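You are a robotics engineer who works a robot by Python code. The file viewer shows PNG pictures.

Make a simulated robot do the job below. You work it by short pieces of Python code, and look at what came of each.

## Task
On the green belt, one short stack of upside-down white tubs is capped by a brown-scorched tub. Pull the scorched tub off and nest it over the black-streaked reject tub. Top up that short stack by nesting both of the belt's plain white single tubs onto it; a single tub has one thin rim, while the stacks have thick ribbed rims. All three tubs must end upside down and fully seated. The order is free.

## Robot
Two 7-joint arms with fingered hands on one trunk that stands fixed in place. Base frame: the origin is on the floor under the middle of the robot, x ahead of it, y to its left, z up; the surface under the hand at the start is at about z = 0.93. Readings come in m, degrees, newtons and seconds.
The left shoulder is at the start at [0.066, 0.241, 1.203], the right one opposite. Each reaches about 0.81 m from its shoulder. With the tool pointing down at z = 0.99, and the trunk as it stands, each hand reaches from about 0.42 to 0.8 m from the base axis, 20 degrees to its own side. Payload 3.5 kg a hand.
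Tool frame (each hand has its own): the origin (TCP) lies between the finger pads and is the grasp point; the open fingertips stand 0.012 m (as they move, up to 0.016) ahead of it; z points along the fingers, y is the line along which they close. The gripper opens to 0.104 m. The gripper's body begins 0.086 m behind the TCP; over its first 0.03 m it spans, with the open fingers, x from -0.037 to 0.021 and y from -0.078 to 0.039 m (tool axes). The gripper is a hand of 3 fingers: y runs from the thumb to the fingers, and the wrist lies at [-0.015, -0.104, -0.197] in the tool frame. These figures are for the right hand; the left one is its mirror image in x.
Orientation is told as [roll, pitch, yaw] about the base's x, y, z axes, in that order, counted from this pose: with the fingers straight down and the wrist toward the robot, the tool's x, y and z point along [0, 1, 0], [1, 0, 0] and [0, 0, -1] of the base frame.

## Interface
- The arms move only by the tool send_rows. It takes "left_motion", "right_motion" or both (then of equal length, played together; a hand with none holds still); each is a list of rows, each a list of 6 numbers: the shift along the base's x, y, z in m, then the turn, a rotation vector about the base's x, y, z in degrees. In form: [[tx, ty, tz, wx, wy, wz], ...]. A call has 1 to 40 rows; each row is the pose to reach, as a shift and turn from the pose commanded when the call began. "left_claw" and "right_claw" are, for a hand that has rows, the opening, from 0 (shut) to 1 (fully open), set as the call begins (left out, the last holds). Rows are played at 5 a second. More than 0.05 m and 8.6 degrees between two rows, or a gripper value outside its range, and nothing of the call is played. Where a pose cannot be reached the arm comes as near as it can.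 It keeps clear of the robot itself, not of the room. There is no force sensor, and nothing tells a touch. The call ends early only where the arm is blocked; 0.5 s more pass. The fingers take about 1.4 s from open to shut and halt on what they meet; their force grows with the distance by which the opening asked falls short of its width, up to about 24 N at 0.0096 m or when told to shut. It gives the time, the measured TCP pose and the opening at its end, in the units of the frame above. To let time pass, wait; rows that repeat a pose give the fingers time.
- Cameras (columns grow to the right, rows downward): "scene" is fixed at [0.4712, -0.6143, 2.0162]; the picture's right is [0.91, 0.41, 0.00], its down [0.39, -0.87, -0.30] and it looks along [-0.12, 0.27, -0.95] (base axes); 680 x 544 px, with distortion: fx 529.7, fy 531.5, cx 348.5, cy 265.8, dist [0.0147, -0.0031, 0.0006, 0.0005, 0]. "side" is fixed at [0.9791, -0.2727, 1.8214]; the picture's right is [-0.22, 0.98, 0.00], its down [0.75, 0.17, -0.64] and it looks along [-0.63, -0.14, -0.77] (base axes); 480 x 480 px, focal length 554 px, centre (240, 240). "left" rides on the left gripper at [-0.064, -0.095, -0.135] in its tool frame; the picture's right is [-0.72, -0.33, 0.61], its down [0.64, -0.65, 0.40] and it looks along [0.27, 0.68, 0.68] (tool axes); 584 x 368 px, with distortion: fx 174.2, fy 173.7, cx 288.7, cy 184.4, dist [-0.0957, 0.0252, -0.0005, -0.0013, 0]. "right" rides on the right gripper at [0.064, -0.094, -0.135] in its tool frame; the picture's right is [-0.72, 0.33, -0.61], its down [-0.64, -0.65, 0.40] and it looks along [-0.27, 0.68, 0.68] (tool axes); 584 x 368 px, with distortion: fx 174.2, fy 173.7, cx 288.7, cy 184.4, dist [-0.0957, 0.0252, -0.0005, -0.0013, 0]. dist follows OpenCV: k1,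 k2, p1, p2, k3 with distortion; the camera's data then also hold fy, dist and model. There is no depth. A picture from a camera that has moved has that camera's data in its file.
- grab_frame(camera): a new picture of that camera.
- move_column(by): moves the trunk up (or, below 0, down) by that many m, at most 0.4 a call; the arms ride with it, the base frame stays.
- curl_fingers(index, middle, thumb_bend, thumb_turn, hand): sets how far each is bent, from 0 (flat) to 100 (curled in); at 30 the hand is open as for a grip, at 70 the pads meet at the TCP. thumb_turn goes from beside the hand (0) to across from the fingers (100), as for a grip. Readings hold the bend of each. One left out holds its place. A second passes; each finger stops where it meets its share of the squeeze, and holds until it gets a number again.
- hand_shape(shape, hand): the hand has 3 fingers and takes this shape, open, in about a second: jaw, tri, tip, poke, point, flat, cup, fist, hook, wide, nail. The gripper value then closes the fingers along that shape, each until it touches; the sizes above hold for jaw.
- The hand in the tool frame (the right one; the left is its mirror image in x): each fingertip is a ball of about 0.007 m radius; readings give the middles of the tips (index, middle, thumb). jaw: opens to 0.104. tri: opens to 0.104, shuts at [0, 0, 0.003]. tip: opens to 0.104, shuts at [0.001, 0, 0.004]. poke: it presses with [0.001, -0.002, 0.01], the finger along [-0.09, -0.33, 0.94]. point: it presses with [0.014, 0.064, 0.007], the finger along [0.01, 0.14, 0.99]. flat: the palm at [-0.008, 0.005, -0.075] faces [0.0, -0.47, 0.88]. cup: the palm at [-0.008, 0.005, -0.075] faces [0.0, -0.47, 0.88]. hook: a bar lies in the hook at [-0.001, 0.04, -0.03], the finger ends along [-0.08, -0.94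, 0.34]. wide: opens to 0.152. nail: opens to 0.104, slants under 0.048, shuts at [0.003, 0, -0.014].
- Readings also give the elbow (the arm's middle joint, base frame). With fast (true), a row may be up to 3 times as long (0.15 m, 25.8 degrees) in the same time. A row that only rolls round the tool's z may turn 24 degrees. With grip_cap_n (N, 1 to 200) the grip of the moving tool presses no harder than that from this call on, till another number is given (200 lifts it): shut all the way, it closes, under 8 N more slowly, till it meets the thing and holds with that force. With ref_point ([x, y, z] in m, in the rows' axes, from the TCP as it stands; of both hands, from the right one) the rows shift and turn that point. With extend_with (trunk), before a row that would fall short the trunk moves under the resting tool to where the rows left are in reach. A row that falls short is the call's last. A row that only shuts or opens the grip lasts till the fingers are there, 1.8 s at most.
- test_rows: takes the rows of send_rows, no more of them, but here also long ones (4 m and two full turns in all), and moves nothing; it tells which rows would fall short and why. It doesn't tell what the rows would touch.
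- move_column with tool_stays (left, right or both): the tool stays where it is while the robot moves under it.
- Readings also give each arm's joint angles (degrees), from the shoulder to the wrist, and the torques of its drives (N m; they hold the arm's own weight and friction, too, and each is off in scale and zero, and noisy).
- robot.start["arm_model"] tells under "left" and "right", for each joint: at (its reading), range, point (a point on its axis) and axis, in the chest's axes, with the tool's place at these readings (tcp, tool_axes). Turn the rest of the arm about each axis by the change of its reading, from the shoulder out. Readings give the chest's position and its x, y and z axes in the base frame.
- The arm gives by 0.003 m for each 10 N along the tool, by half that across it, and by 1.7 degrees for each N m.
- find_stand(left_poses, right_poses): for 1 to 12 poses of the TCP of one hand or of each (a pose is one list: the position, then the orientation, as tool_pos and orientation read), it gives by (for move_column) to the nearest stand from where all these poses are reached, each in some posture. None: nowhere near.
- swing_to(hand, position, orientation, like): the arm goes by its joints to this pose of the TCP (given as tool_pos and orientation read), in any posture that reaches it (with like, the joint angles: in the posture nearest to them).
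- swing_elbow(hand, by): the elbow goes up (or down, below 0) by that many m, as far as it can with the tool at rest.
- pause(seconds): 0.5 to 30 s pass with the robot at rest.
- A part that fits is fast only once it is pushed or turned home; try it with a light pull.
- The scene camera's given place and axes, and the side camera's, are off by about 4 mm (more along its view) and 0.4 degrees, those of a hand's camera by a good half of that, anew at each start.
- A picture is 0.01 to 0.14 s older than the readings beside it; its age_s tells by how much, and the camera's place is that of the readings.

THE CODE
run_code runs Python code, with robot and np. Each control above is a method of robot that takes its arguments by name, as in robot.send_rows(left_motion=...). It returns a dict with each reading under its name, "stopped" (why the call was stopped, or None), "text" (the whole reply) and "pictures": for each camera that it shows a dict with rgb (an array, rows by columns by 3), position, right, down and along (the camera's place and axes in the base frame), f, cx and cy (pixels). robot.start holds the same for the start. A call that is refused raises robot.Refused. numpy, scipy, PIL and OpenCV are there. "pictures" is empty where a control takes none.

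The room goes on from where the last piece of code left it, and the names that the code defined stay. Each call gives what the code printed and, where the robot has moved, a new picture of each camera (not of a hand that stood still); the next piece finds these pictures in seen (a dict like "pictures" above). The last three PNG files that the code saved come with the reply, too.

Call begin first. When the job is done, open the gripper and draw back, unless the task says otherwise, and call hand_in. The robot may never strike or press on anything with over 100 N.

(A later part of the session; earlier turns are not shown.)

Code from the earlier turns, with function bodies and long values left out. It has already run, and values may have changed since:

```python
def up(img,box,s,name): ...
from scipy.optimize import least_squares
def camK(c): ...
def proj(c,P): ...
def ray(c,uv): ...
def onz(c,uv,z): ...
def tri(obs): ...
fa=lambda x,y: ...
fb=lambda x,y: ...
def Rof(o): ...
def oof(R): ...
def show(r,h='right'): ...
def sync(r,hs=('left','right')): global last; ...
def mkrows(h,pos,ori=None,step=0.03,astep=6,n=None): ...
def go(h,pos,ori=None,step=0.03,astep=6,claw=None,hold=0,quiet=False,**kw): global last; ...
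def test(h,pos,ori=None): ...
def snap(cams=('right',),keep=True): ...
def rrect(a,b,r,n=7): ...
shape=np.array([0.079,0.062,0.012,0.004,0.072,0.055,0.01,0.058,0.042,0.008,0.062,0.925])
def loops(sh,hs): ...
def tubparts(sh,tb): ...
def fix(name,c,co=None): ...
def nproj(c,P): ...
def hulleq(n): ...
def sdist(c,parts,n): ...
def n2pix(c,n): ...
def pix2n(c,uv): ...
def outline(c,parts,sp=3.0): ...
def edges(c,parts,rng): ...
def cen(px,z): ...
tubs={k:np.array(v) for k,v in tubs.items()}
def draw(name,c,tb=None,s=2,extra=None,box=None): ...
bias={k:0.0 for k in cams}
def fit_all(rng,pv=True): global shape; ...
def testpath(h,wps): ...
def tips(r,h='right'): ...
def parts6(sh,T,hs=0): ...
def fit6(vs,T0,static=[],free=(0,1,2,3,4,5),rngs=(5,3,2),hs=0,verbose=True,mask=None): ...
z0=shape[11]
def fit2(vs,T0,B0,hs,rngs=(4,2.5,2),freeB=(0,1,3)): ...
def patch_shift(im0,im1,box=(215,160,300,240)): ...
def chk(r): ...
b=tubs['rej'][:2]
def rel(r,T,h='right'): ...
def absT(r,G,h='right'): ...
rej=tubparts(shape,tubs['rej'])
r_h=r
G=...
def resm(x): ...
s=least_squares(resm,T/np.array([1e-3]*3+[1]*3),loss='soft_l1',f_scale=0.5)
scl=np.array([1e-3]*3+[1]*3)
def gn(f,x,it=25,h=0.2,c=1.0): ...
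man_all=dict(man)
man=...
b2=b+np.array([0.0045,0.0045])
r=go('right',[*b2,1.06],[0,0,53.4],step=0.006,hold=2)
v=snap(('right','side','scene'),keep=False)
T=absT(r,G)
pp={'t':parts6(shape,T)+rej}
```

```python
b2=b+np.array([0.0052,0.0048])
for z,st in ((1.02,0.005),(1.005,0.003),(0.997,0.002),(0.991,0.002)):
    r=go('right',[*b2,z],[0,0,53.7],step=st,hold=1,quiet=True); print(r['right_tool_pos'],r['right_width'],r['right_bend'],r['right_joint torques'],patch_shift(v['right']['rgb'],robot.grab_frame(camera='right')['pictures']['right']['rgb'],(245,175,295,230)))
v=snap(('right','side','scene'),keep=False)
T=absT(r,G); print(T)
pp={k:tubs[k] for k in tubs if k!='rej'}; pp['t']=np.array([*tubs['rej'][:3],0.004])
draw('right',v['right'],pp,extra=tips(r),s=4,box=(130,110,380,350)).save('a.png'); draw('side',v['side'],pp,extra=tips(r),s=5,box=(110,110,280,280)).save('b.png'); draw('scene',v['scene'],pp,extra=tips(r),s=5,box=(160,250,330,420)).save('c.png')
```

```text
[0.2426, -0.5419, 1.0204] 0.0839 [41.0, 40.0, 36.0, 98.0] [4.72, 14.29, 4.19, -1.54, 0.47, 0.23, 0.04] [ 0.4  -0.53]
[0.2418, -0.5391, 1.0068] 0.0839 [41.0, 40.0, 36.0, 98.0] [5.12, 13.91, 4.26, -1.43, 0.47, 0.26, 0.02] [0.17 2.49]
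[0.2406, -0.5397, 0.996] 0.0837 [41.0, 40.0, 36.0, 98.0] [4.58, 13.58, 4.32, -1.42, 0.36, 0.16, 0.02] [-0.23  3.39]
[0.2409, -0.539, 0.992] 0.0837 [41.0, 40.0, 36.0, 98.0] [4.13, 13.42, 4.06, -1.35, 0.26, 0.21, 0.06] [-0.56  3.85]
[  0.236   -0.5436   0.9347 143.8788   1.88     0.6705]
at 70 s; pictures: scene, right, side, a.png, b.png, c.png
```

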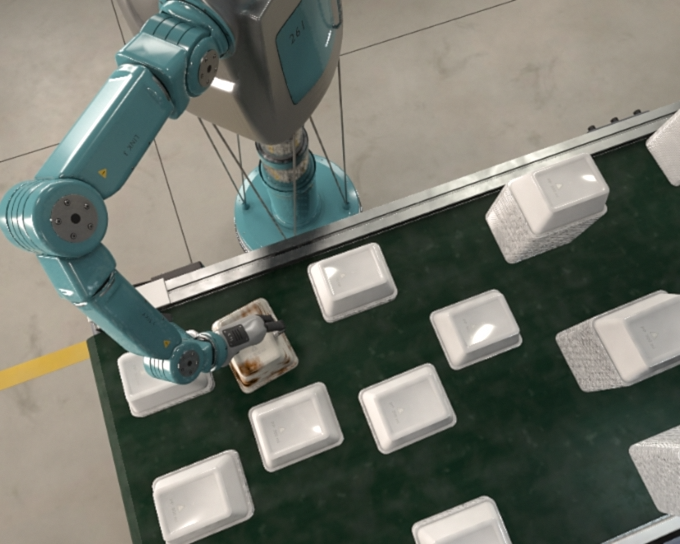

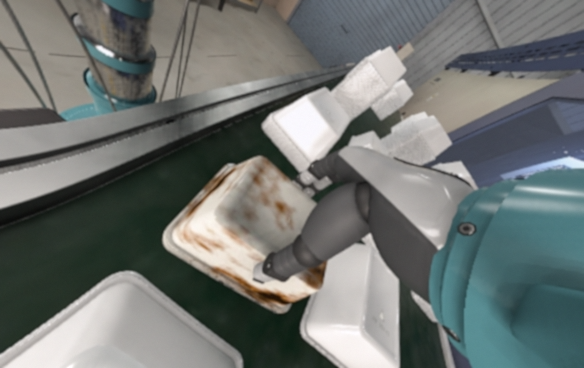

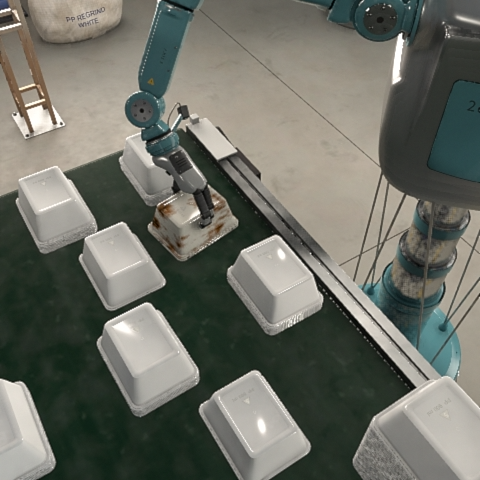

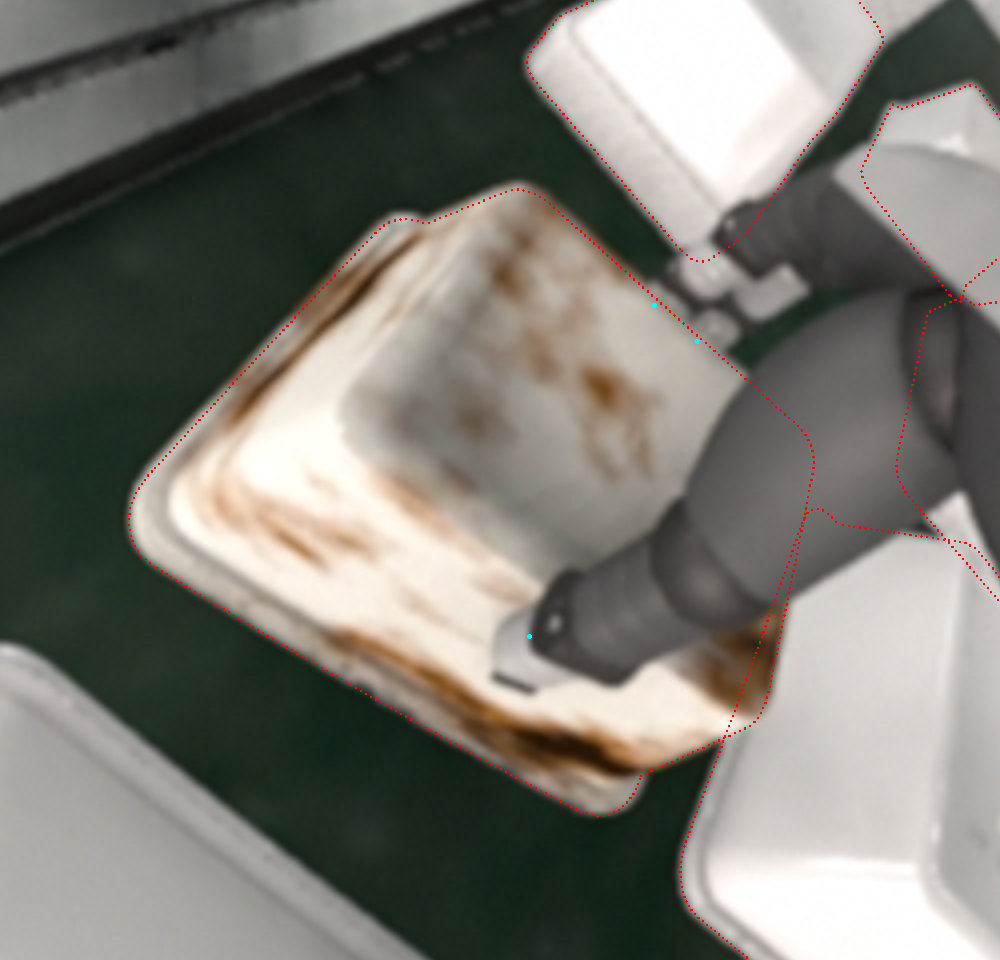

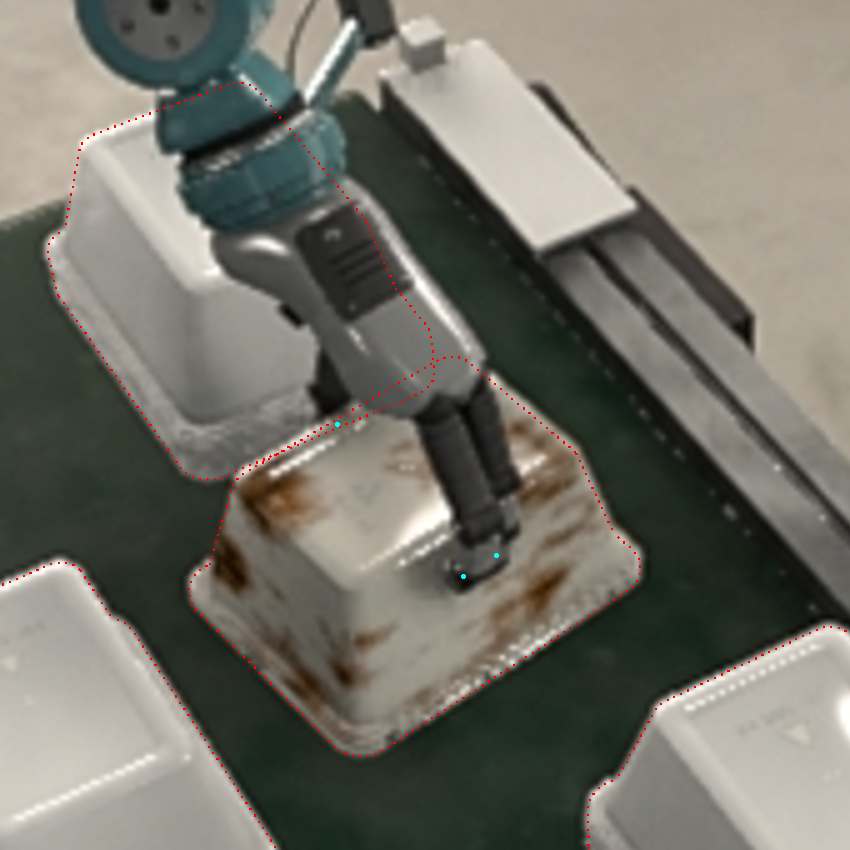

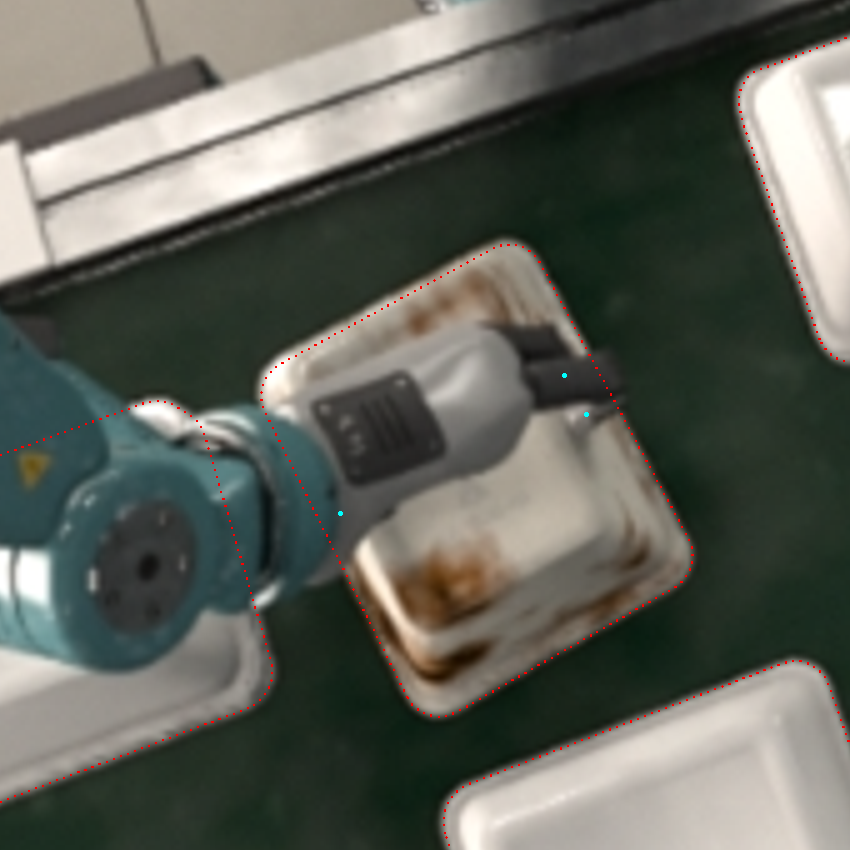

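```python
r=robot.send_rows(right_motion=[[0]*6],right_claw=0.76); show(r)
r=go('right',[*b2,1.04],step=0.008,quiet=True)
r=go('right',[0.29,-0.62,1.10],[0,0,10],step=0.02,astep=5,hold=2)
v=snap(('right','side','scene'),keep=False)
def fitstack(vs,tb,rngs=(3,2,2),verbose=True):
    x=np.array(tb,float); s4=np.array([1e-3,1e-3,1,1e-3])
    for rng in rngs:
        obs=[]
        for n,c in (vs.items() if isinstance(vs,dict) else vs):
            cf=fix(n,c); e=edges(cf,tubparts(shape,x),rng)
            if len(e)>3: obs.append((n,cf,pix2n(c,e)))
        f=lambda y:np.concatenate([sdist(cf,tubparts(shape,y*s4),e)*cf['f']/(1+0.3*(e**2).sum(1)*(n in('left','right')))-bias[n] for n,cf,e in obs])
        y,rr,c_=gn(f,x/s4,c=0.5,h=0.1); x=y*s4
    if verbose: print('stack',x,[(n,len(e)) for n,_,e in obs],'med %.2f'%np.median(np.abs(rr)))
    return x
tubs['rej']=fitstack(v,[*tubs['rej'][:3],0.004])
for k in ('sc','s1','s2','A','B'): print(k,tubs[k]); fitstack(v,tubs[k])
draw('right',v['right'],extra=tips(r),s=3,box=(0,50,400,368)).save('a.png'); draw('side',v['side'],{},s=6,box=(130,160,340,350)).save('b.png')
```

```text
t 71.3 stop None right [0.2407, -0.5389, 0.9916] [-0.1, 0.1, 53.6] w 0.1166 bend [28.0, 27.0, 12.0, 97.0] 
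  q [1.0, 105.2, -58.5, 89.1, -1.3, 43.2, 53.1] tau [5.45, 14.76, 4.22, -1.6, 0.46, 0.32, 0.05] elb [0.0509, -0.5364, 1.412]
t 75.3 stop None right [0.2903, -0.6213, 1.1021] [0.1, 0.0, 9.7] w 0.1165 bend [28.0, 27.0, 13.0, 97.0] 
  q [3.0, 121.4, -59.7, 91.9, 20.6, 30.9, 78.8] tau [6.15, 14.42, 3.94, -2.39, 0.42, 0.01, -0.01] elb [0.0461, -0.51, 1.4915]
stack [  0.2359  -0.5431 -35.9604   0.0037] [('right', 144), ('side', 54), ('scene', 60)] med 0.19
sc [ 0.3634 -0.3436 44.4437  0.0237]
stack [ 0.3636 -0.3435 44.7321  0.0236] [('right', 130), ('side', 71), ('scene', 87)] med 0.15
s1 [ 0.3811 -0.6512 45.0581  0.    ]
stack [ 0.3812 -0.651  45.0202 -0.0002] [('right', 69), ('side', 82), ('scene', 87)] med 0.16
s2 [ 0.6358 -0.3252 44.9902  0.    ]
stack [ 0.6357 -0.3251 44.9735 -0.0003] [('right', 54), ('side', 91), ('scene', 88)] med 0.09
A [ 0.5651 -0.5306 46.074   0.0237]
stack [ 0.565  -0.5304 46.1212  0.0236] [('right', 66), ('side', 103), ('scene', 96)] med 0.14
B [ 0.1045 -0.666  45.0422  0.0233]
stack [ 0.1042 -0.666  44.9786  0.0228] [('side', 20), ('scene', 52)] med 0.11
at 75 s; pictures: scene, right, side, a.png, b.png
```

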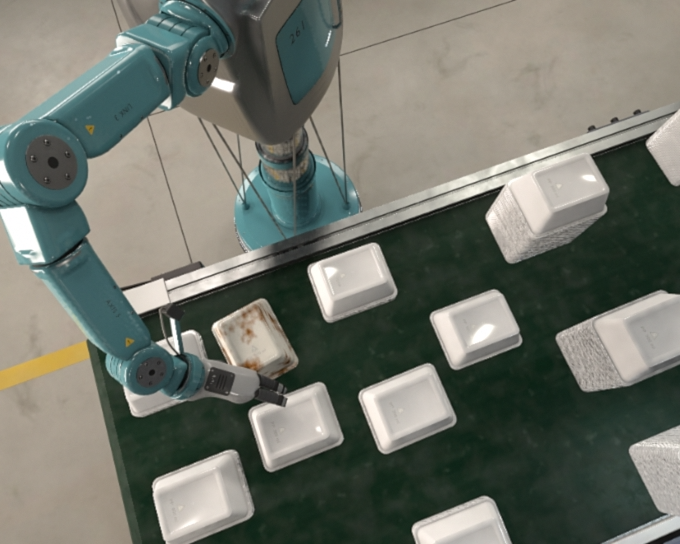

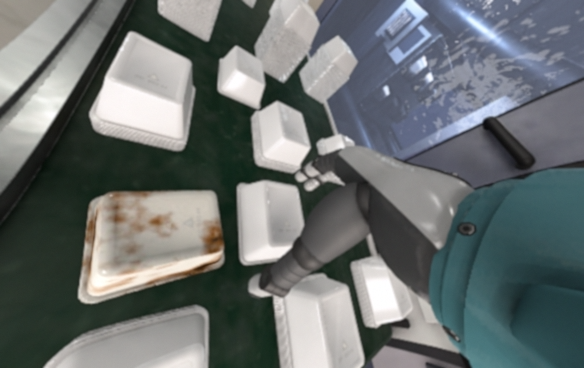

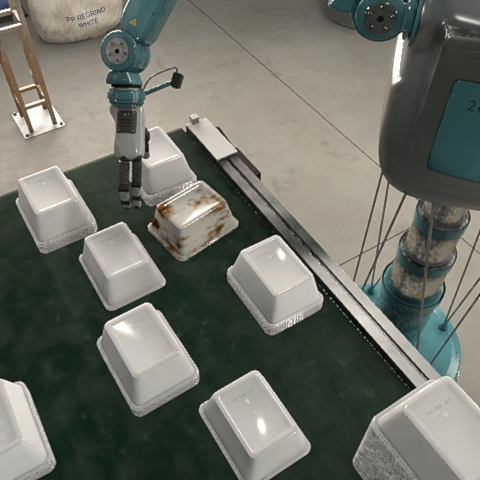

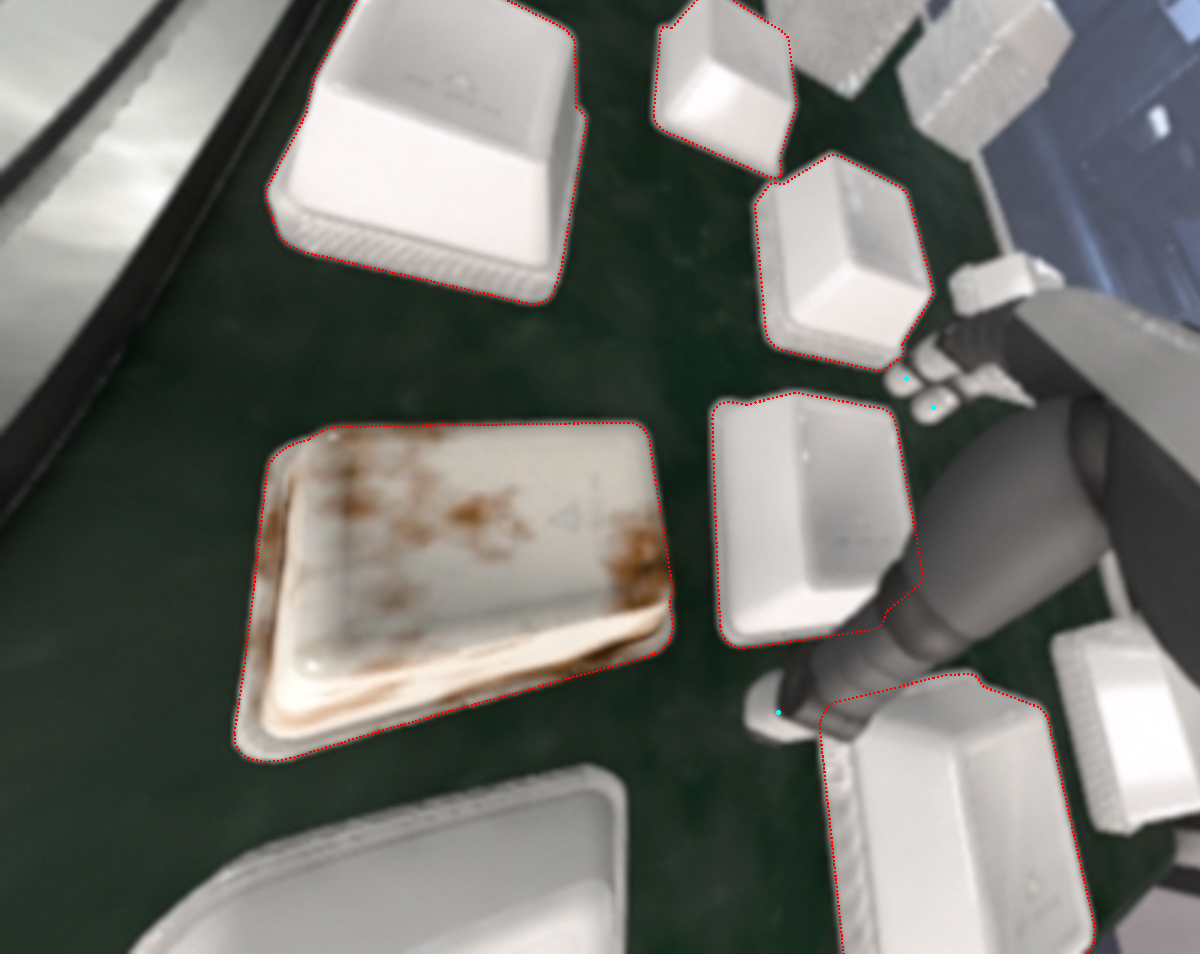

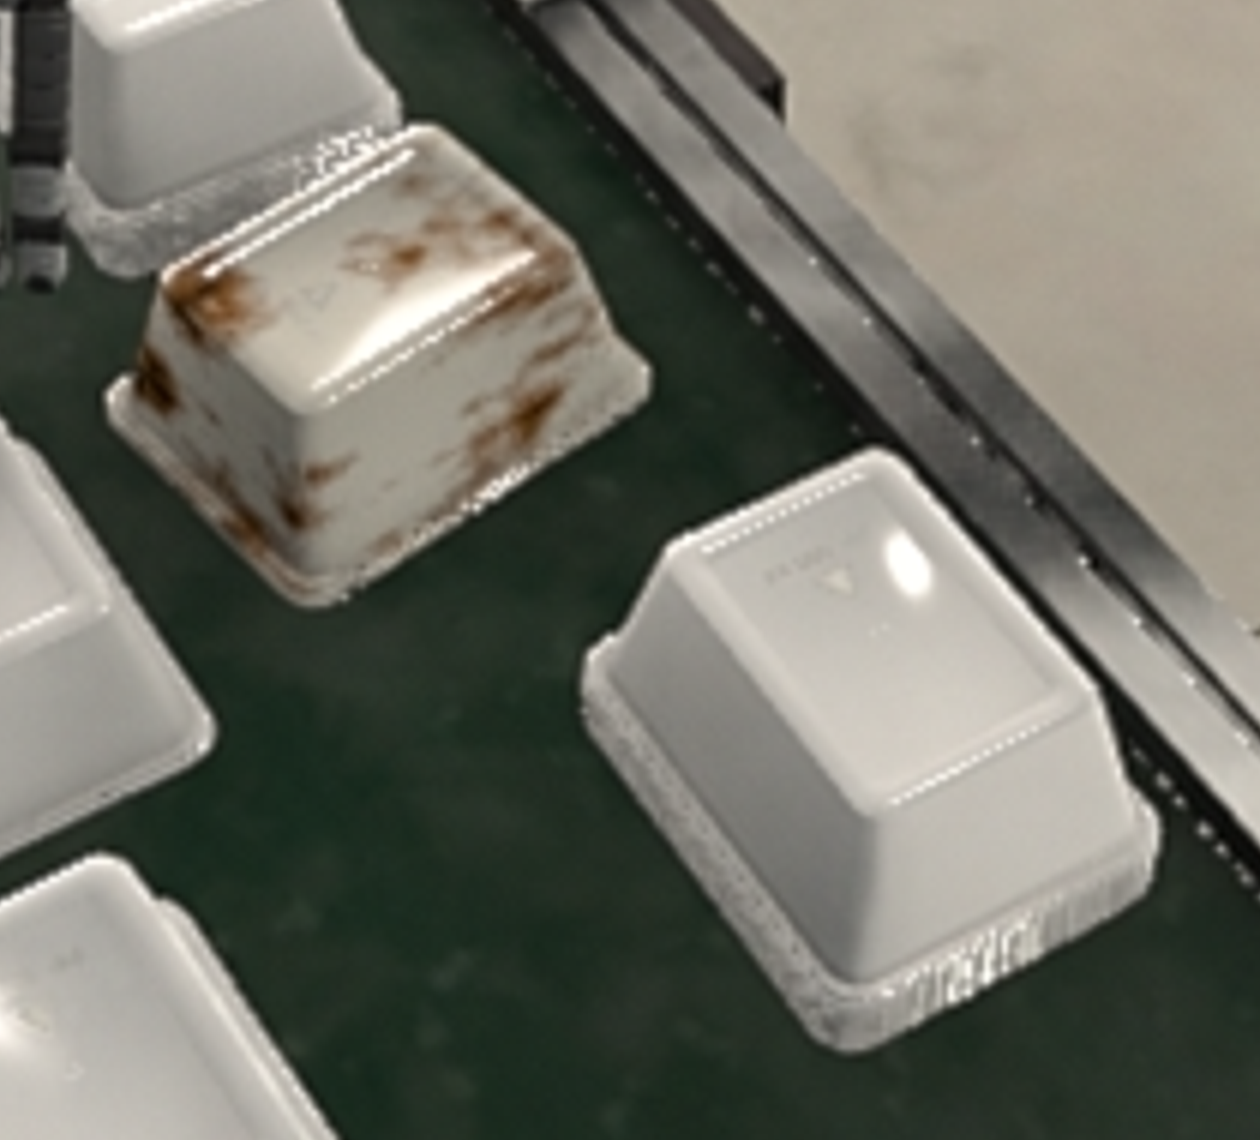

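```python
c1=tubs['s1'][:2]; a=tubs['sc'][:2]
print(testpath('right',[([*c1,1.06],[0,0,-45]),([*c1,0.97],[0,0,-45]),([*c1,1.1],[0,0,-45]),([*a,1.1],[0,0,-45.4]),([*a,0.995],[0,0,-45.4]),([*a,1.08],[0,0,-45.4])]))
r=go('right',[*c1,1.04],[0,0,-45],step=0.02,astep=5,claw=0.8,hold=2)
print(testpath('right',[([*c1,0.97],[0,0,-45]),([*c1,1.1],[0,0,-45]),([*a,1.1],[0,0,-45.4]),([*a,0.995],[0,0,-45.4]),([*a,1.08],[0,0,-45.4])]))
v=snap(('right',),keep=False); draw('right',v['right'],extra=tips(r),s=3,box=(100,50,400,368)).save('a.png')
```

```text
every row is in reach
right fingertips at the last pose, as now bent (base frame): [[0.412, -0.386, 1.082], [0.4, -0.399, 1.08], [0.316, -0.297, 1.083]]
t 78.1 stop None right [0.3809, -0.6516, 1.0416] [0.0, 0.2, -44.8] w 0.1231 bend [26.0, 26.0, 0.0, 99.0] 
  q [-34.1, 119.7, -23.1, 89.4, 48.9, -14.4, 105.4] tau [11.39, 10.61, 3.47, -2.41, -0.18, -0.29, 0.0] elb [0.1382, -0.5078, 1.4525]
every row is in reach
right fingertips at the last pose, as now bent (base frame): [[0.414, -0.388, 1.084], [0.402, -0.4, 1.082], [0.315, -0.296, 1.085]]
at 78 s; pictures: scene, right, side, a.png
```

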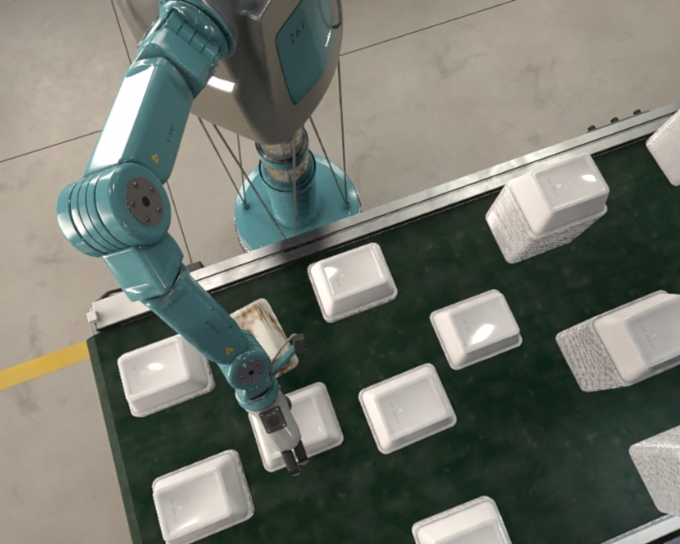

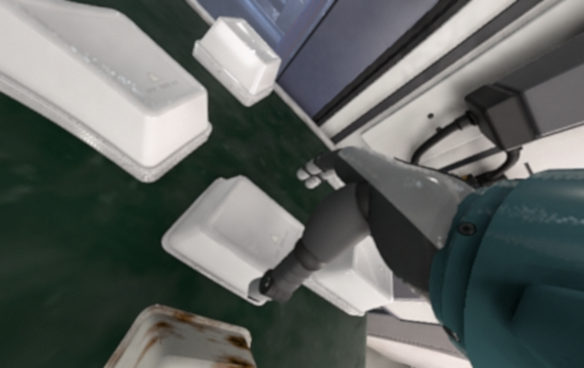

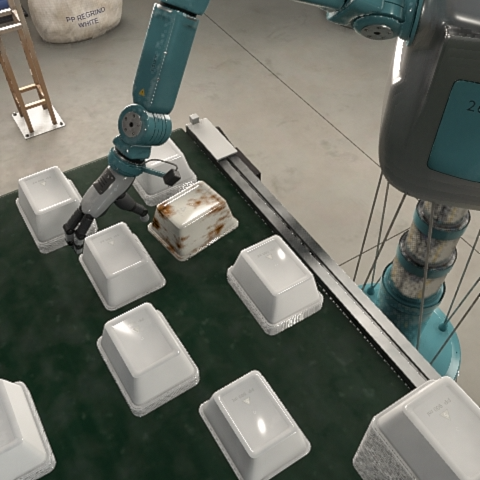

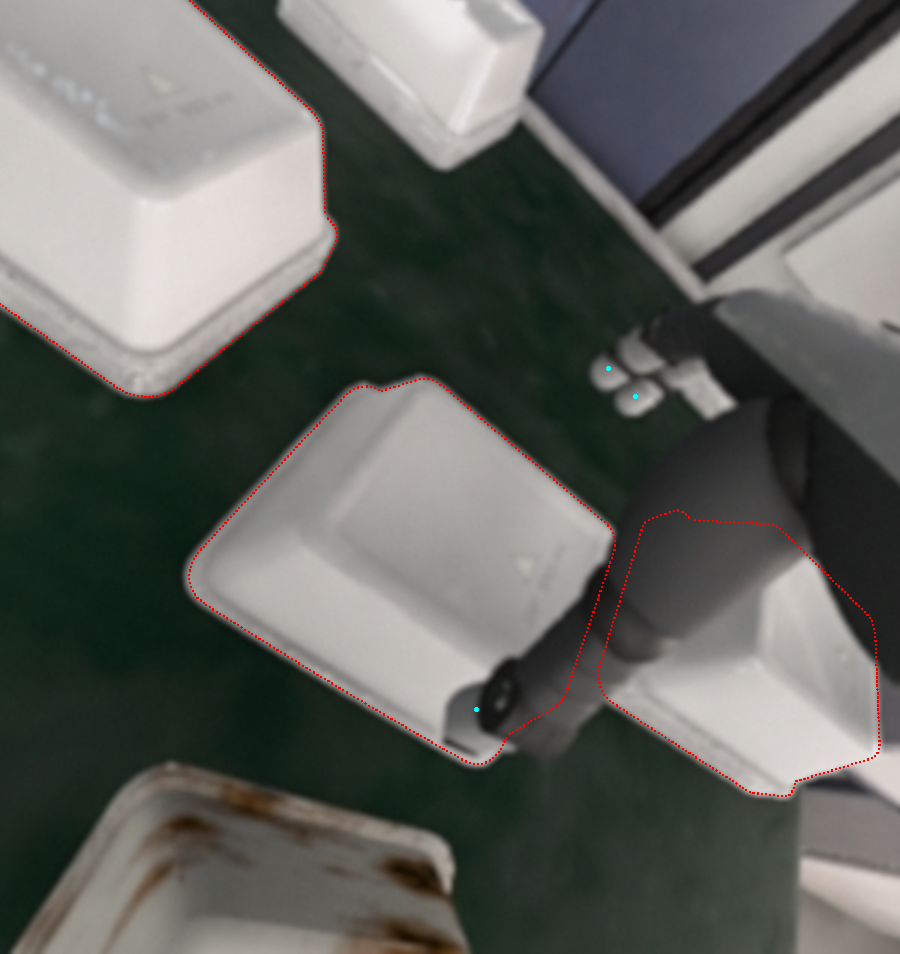

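```python
c1g=c1+np.array([0.0015,-0.0015])
r=go('right',[*c1g,0.970],step=0.008,hold=2)
r=robot.send_rows(right_motion=[[0]*6]*2,right_claw=0.4,grip_cap_n=6); show(r); print(r['right_fingertips'])
r=robot.pause(seconds=0.7); print(r['right_width'],r['right_fingertips'])
for z in (0.978,0.99,1.005):
    r=go('right',[*c1g,z],step=0.004,hold=1,quiet=True); print(r['right_tool_pos'],r['right_width'],r['right_bend'],r['right_fingertips'])
v=snap(('right','side','scene'),keep=False)
def fit6(vs,T0,static=[],rngs=(5,3,2),hs=0,verbose=True):
    T=np.array(T0,float); T00=T.copy()
    for rng in rngs:
        obs=[]
        for n,c in (vs.items() if isinstance(vs,dict) else vs):
            cf=fix(n,c); e=edges(cf,parts6(shape,T,hs)+static,rng)
            if len(e)>3: obs.append((n,cf,pix2n(c,e)))
        def res(x):
            P=parts6(shape,x*scl,hs)+static
            return np.concatenate([sdist(cf,P,e)*cf['f']/(1+0.3*(e**2).sum(1)*(n in('left','right')))-bias[n] for n,cf,e in obs])
        x,rr,_=gn(res,T/scl,c=0.7,h=0.1); T=x*scl
    if verbose: print('fit',T,'n',[(n,len(e)) for n,_,e in obs],'med %.2f'%np.median(np.abs(rr)))
    return T
T=fit6(v,[*c1,z0+0.031,45,0,0],rngs=(6,4,2.5,2)); print('depth of tips',T[2]+shape[10]-tips(r)[:,2])
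pp={'t':parts6(shape,T)}
draw('right',v['right'],pp,extra=tips(r),s=4,box=(130,110,380,350)).save('a.png'); draw('side',v['side'],pp,extra=tips(r),s=5,box=(40,160,210,330)).save('b.png')
```

```text
t 80.8 stop None right [0.3895, -0.6551, 0.9877] [-0.4, -4.6, -45.4] w 0.1246 bend [26.0, 23.0, 0.0, 100.0] 
  q [-51.9, 105.7, 1.8, 84.1, 32.2, -24.1, 108.5] tau [-2.21, 1.28, -2.33, 3.06, 1.69, 1.18, -0.11] elb [0.1164, -0.5306, 1.3812]
t 86.1 stop None right [0.39, -0.6548, 0.9882] [0.1, -4.5, -45.2] w 0.1162 bend [27.0, 23.0, 35.0, 98.0] 
  q [-51.6, 105.6, 1.6, 84.0, 32.3, -23.6, 108.4] tau [-3.7, 1.62, -3.28, 3.29, 1.73, 1.05, -0.31] elb [0.1122, -0.5325, 1.3839]
[[0.0065, 0.065, -0.0008], [-0.0116, 0.0724, -0.0024], [-0.0002, -0.0537, 0.0025]]
0.1162 [[0.0065, 0.065, -0.0008], [-0.0116, 0.0724, -0.0024], [-0.0002, -0.0537, 0.0025]]
[0.3893, -0.656, 0.9899] 0.1163 [27.0, 23.0, 35.0, 98.0] [[0.0065, 0.065, -0.0008], [-0.0116, 0.0724, -0.0024], [-0.0002, -0.0537, 0.0025]]
[0.385, -0.6558, 0.9961] 0.1144 [29.0, 25.0, 37.0, 98.0] [[0.0059, 0.0617, 0.001], [-0.0113, 0.068, -0.0007], [-0.0002, -0.0537, 0.0025]]
[0.3827, -0.6535, 1.0057] 0.0899 [39.0, 33.0, 37.0, 98.0] [[0.0055, 0.0467, 0.0047], [-0.0109, 0.0554, 0.0042], [-0.0005, -0.0443, 0.0048]]
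fit [ 0.389  -0.6754  0.9529 45.2541 -2.1829 17.4568] n [('right', 25), ('side', 12), ('scene', 26)] med 0.17
depth of tips [0.0177 0.0171 0.0179]
at 93 s; pictures: scene, right, side, a.png, b.png
```

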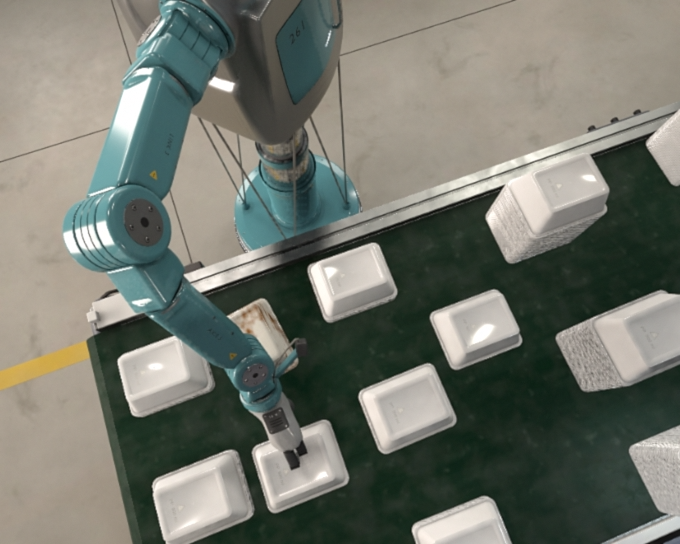

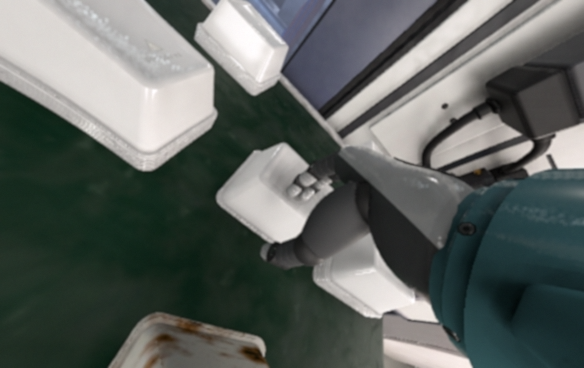

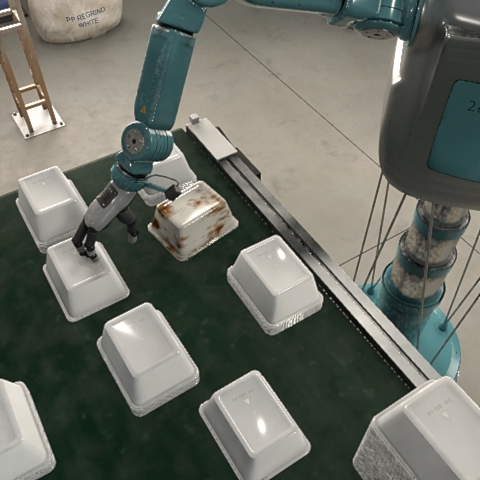

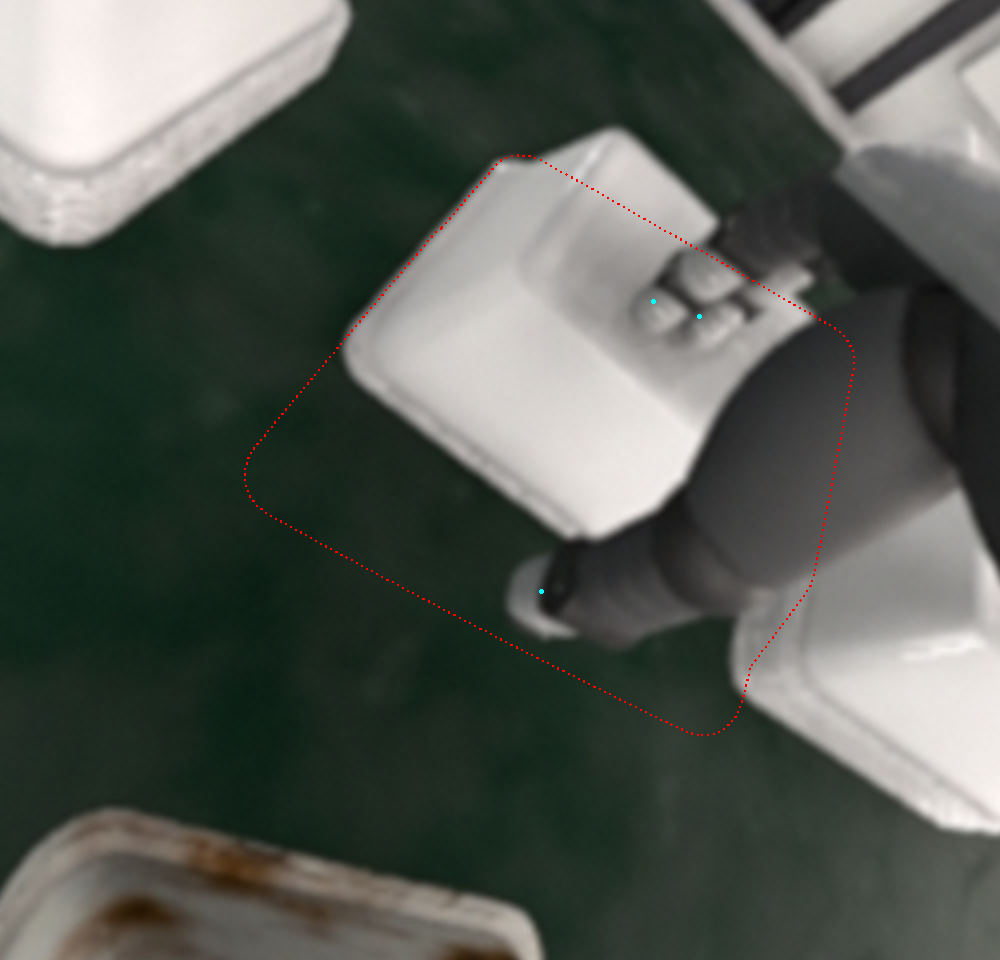

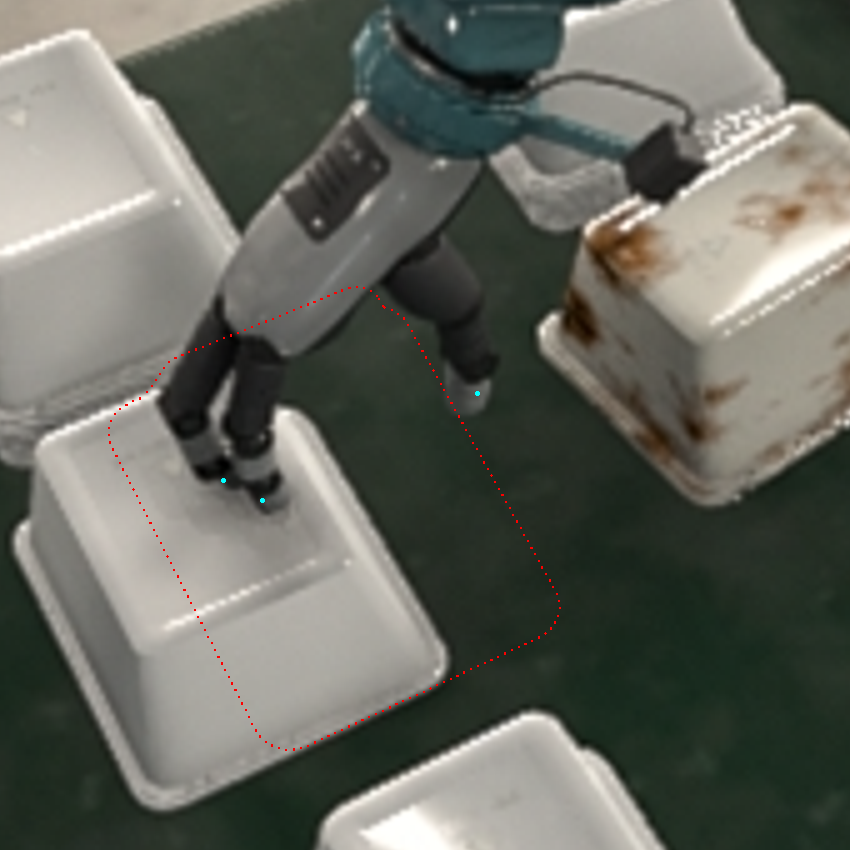

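```python
r=go('right',[*c1g,1.03],step=0.008,hold=1,claw=0.65)
r=go('right',[0.33,-0.66,1.12],step=0.02,hold=2,claw=0.8)
v=snap(('right','side','scene'),keep=False)
p=onz(fix('scene',v['scene']),[(301,467)],z0)[0]; print(p)
old={k:tubs[k].copy() for k in tubs}
tubs['s1']=fitstack(v,[p[0],p[1],45,0],rngs=(8,5,3,2))
for k in ('sc','rej','s2','A','B','C'): print(k,tubs[k]); fitstack(v,tubs[k])
print('s1 shift',tubs['s1']-old['s1'])
draw('right',v['right'],extra=tips(r),s=2).save('a.png'); draw('scene',v['scene'],extra=tips(r),s=2).save('b.png')
```

```text
t 94.5 stop None right [0.3817, -0.6542, 1.0296] [-0.2, 0.0, -45.0] w 0.0958 bend [33.0, 32.0, 34.0, 98.0] 
  q [-36.0, 117.3, -20.2, 88.1, 48.3, -15.8, 104.2] tau [11.21, 11.48, 4.32, -2.59, -0.05, -0.27, 0.11] elb [0.1367, -0.513, 1.4441]
t 96.6 stop None right [0.328, -0.6618, 1.1211] [0.0, 0.0, -45.2] w 0.1178 bend [25.0, 25.0, 0.0, 100.0] 
  q [-13.6, 131.5, -46.2, 100.1, 52.8, -6.0, 104.1] tau [7.89, 12.91, 3.16, -3.42, -0.02, -0.19, 0.07] elb [0.1044, -0.4812, 1.531]
[ 0.4248 -0.7148  0.9303]
stack [ 0.4205 -0.7121 44.7989  0.0001] [('right', 93), ('side', 71), ('scene', 85)] med 0.09
sc [ 0.3634 -0.3436 44.4437  0.0237]
stack [ 0.3633 -0.3436 44.6799  0.0239] [('side', 69), ('scene', 88)] med 0.11
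rej [  0.2359  -0.5431 -35.9604   0.0037]
stack [  0.2351  -0.5439 -36.1576   0.0043] [('right', 93), ('side', 58), ('scene', 57)] med 0.12
s2 [ 0.6358 -0.3252 44.9902  0.    ]
stack [ 0.6357 -0.3252 44.9768 -0.0004] [('side', 92), ('scene', 87)] med 0.07
A [ 0.5651 -0.5306 46.074   0.0237]
stack [ 0.5652 -0.5311 45.9693  0.0235] [('right', 165), ('side', 100), ('scene', 96)] med 0.22
B [ 0.1045 -0.666  45.0422  0.0233]
stack [ 0.1044 -0.6658 45.0389  0.0228] [('right', 47), ('side', 36), ('scene', 57)] med 0.09
C [ 0.282  -0.8357 44.9977  0.0238]
stack [ 0.282  -0.8357 44.9522  0.0237] [('right', 44), ('side', 38), ('scene', 88)] med 0.10
s1 shift [ 0.0394 -0.0609 -0.2592  0.0001]
at 97 s; pictures: scene, right, side, a.png, b.png
```

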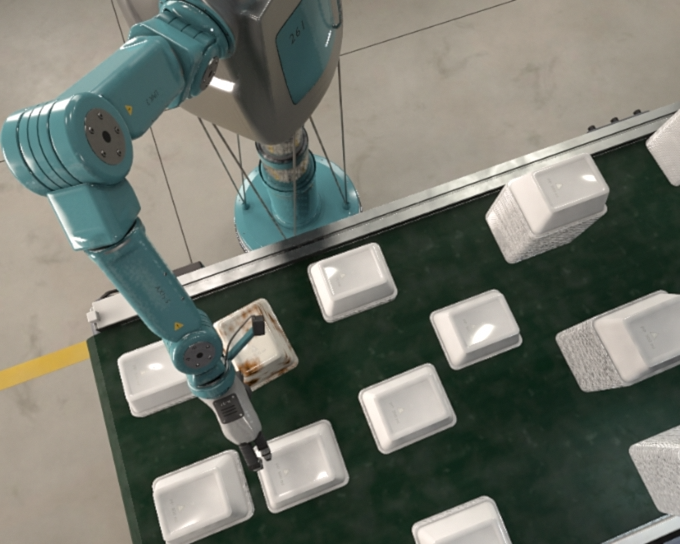

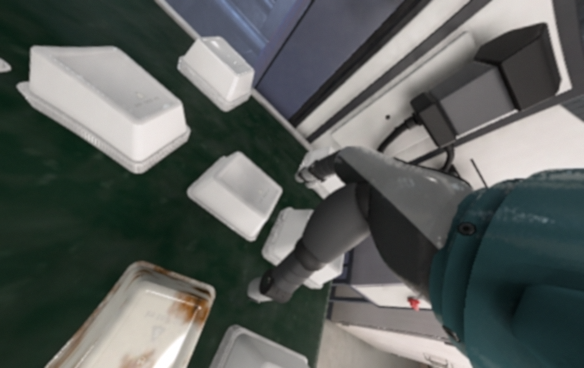

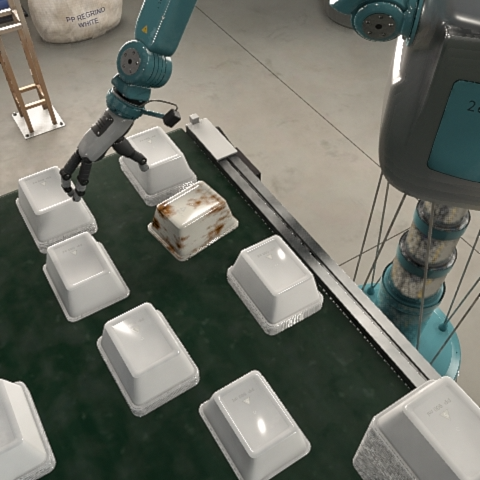

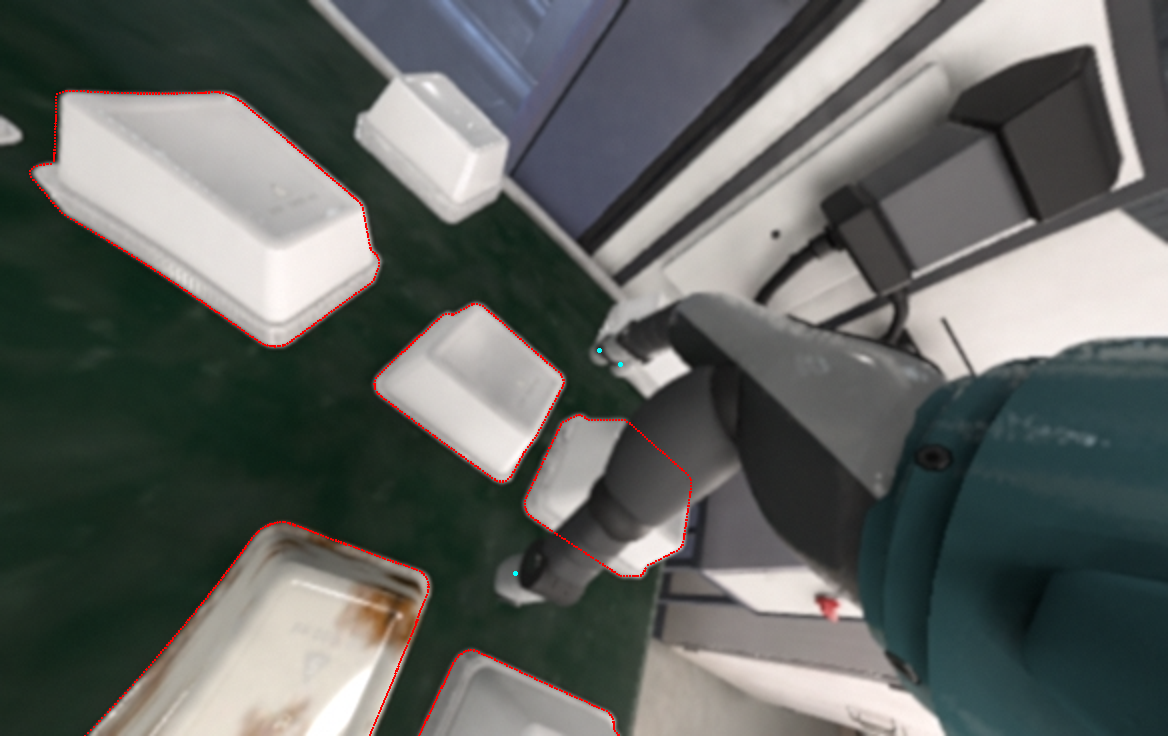

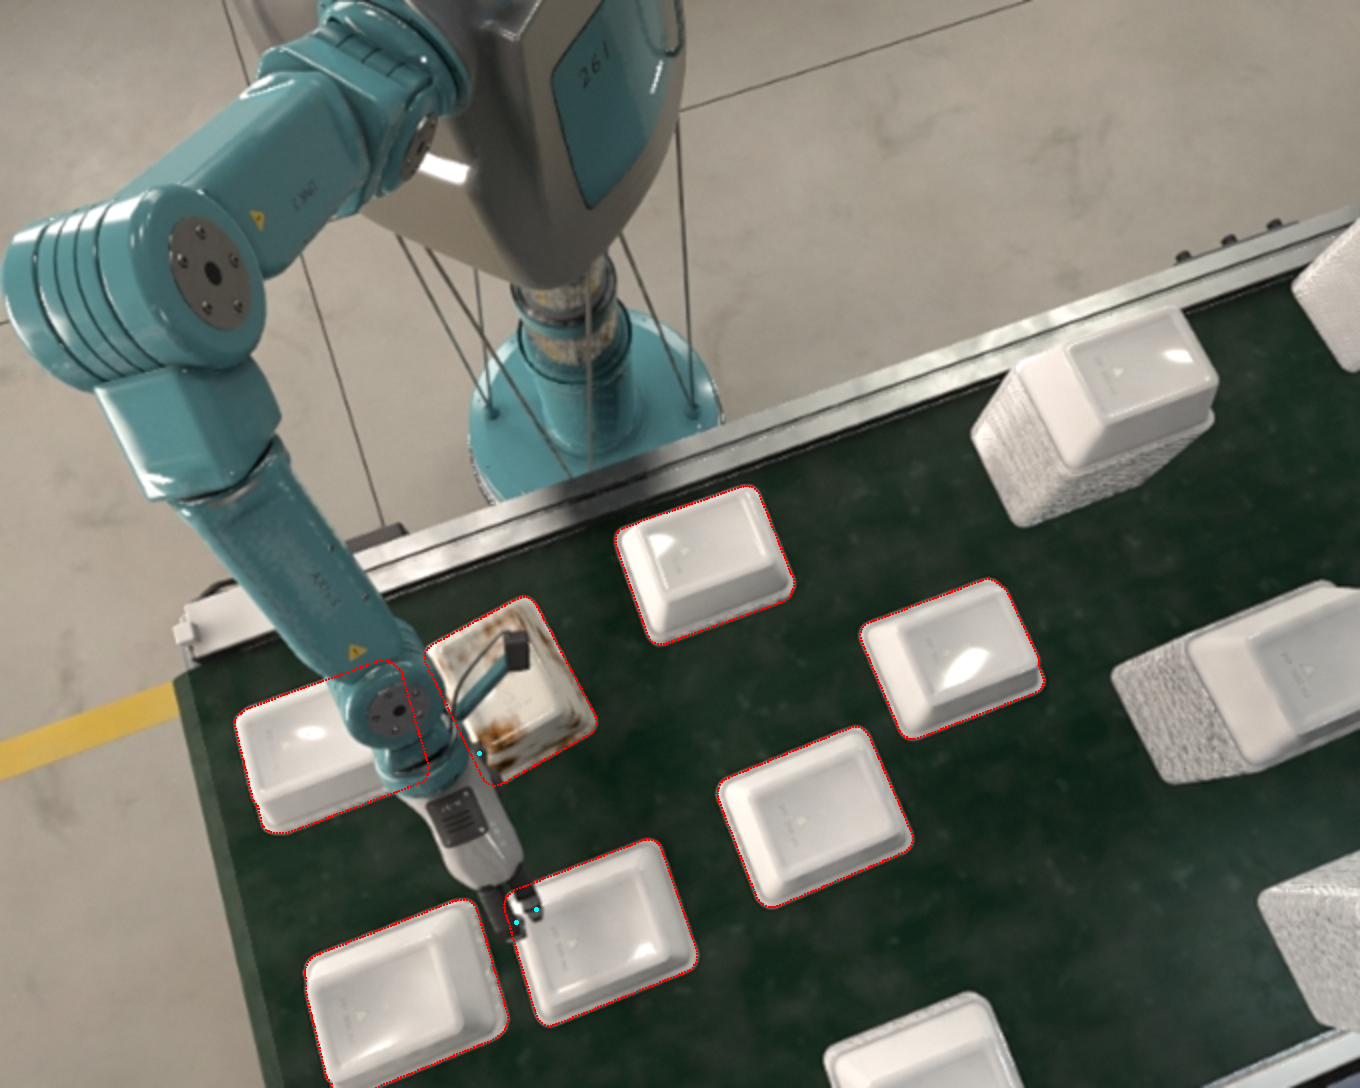

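```python
def still(k,cams=('right','scene','side')):
    v=snap(cams,keep=False); tot=0; allr=[]
    for n,c in v.items():
        cf=fix(n,c); P=tubparts(shape,tubs[k]); e=edges(cf,P,3); o=outline(cf,P)
        if len(e): 
            rr=sdist(cf,P,pix2n(cf,e))*cf['f']-bias[n]; allr.append((n,len(e),len(o[0]),round(float(np.percentile(np.abs(rr),75)),2)))
        else: allr.append((n,0,0,9))
    ok=sum(n_>0.3*m_ and q<(1.6 if c_=='right' else 0.8) for c_,n_,m_,q in allr)>=2
    print('  still',k,ok,allr); return ok,v
def descend(k,xy,zs,step=0.006):
    for z in zs:
        ok,v=still(k)
        if not ok: print('MOVED'); return False
        r=go('right',[*xy,z],step=step,hold=1,quiet=True)
        err=np.array(r['right_tool_pos'])-[*xy,z]; print(z,err,r['right_orientation'],r['right_joint torques'])
        if np.linalg.norm(err)>0.004: print('OFF'); go('right',[*xy,z+0.02],quiet=True); return False
    return still(k)[0]
c1=tubs['s1'][:2]; c1g=c1+np.array([0.001,-0.001])
t=testpath('right',[([*c1g,1.05],[0,0,-45]),([*c1g,0.97],[0,0,-45]),([*c1g,1.1],[0,0,-45]),([*a,1.1],[0,0,-45.4]),([*a,0.995],[0,0,-45.4]),([*a,1.08],[0,0,-45.4])]); print(t)
if 'every row' in t:
    r=go('right',[*c1g,1.045],[0,0,-45.2],step=0.02,hold=2)
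    ok=descend('s1',c1g,[1.025,1.01,0.998,0.985,0.971]); print(ok)
```

```text
every row is in reach
right fingertips at the last pose, as now bent (base frame): [[0.412, -0.386, 1.081], [0.402, -0.4, 1.082], [0.315, -0.296, 1.085]]
t 98.9 stop None right [0.4208, -0.7127, 1.0461] [-0.1, -0.1, -45.1] w 0.1178 bend [25.0, 25.0, 0.0, 100.0] 
  q [-62.6, 135.0, -29.1, 64.2, 63.0, 13.1, 119.0] tau [15.6, 5.5, -0.54, -3.72, 0.26, -0.4, -0.05] elb [0.229, -0.4645, 1.4214]
  still s1 True [('right', 112, 141, 0.36), ('scene', 74, 99, 0.11), ('side', 70, 91, 0.15)]
1.025 [-0.0017 -0.0004  0.0011] [-0.1, -0.1, -45.1] [14.52, 4.76, -0.16, -3.94, 0.21, -0.36, 0.03]
  still s1 True [('right', 116, 149, 0.77), ('scene', 74, 99, 0.11), ('side', 65, 91, 0.16)]
1.01 [-0.0015 -0.0006  0.0011] [-0.1, 0.0, -45.2] [14.79, 4.88, 0.96, -3.84, 0.25, -0.46, -0.02]
  still s1 True [('right', 118, 157, 0.78), ('scene', 77, 99, 0.12), ('side', 64, 91, 0.16)]
0.998 [-0.0008  0.0003  0.0085] [-0.1, 0.0, -45.1] [14.36, 5.01, 1.75, -4.21, 0.13, -0.62, 0.02]
OFF
False
at 103 s; pictures: scene, right, side
```

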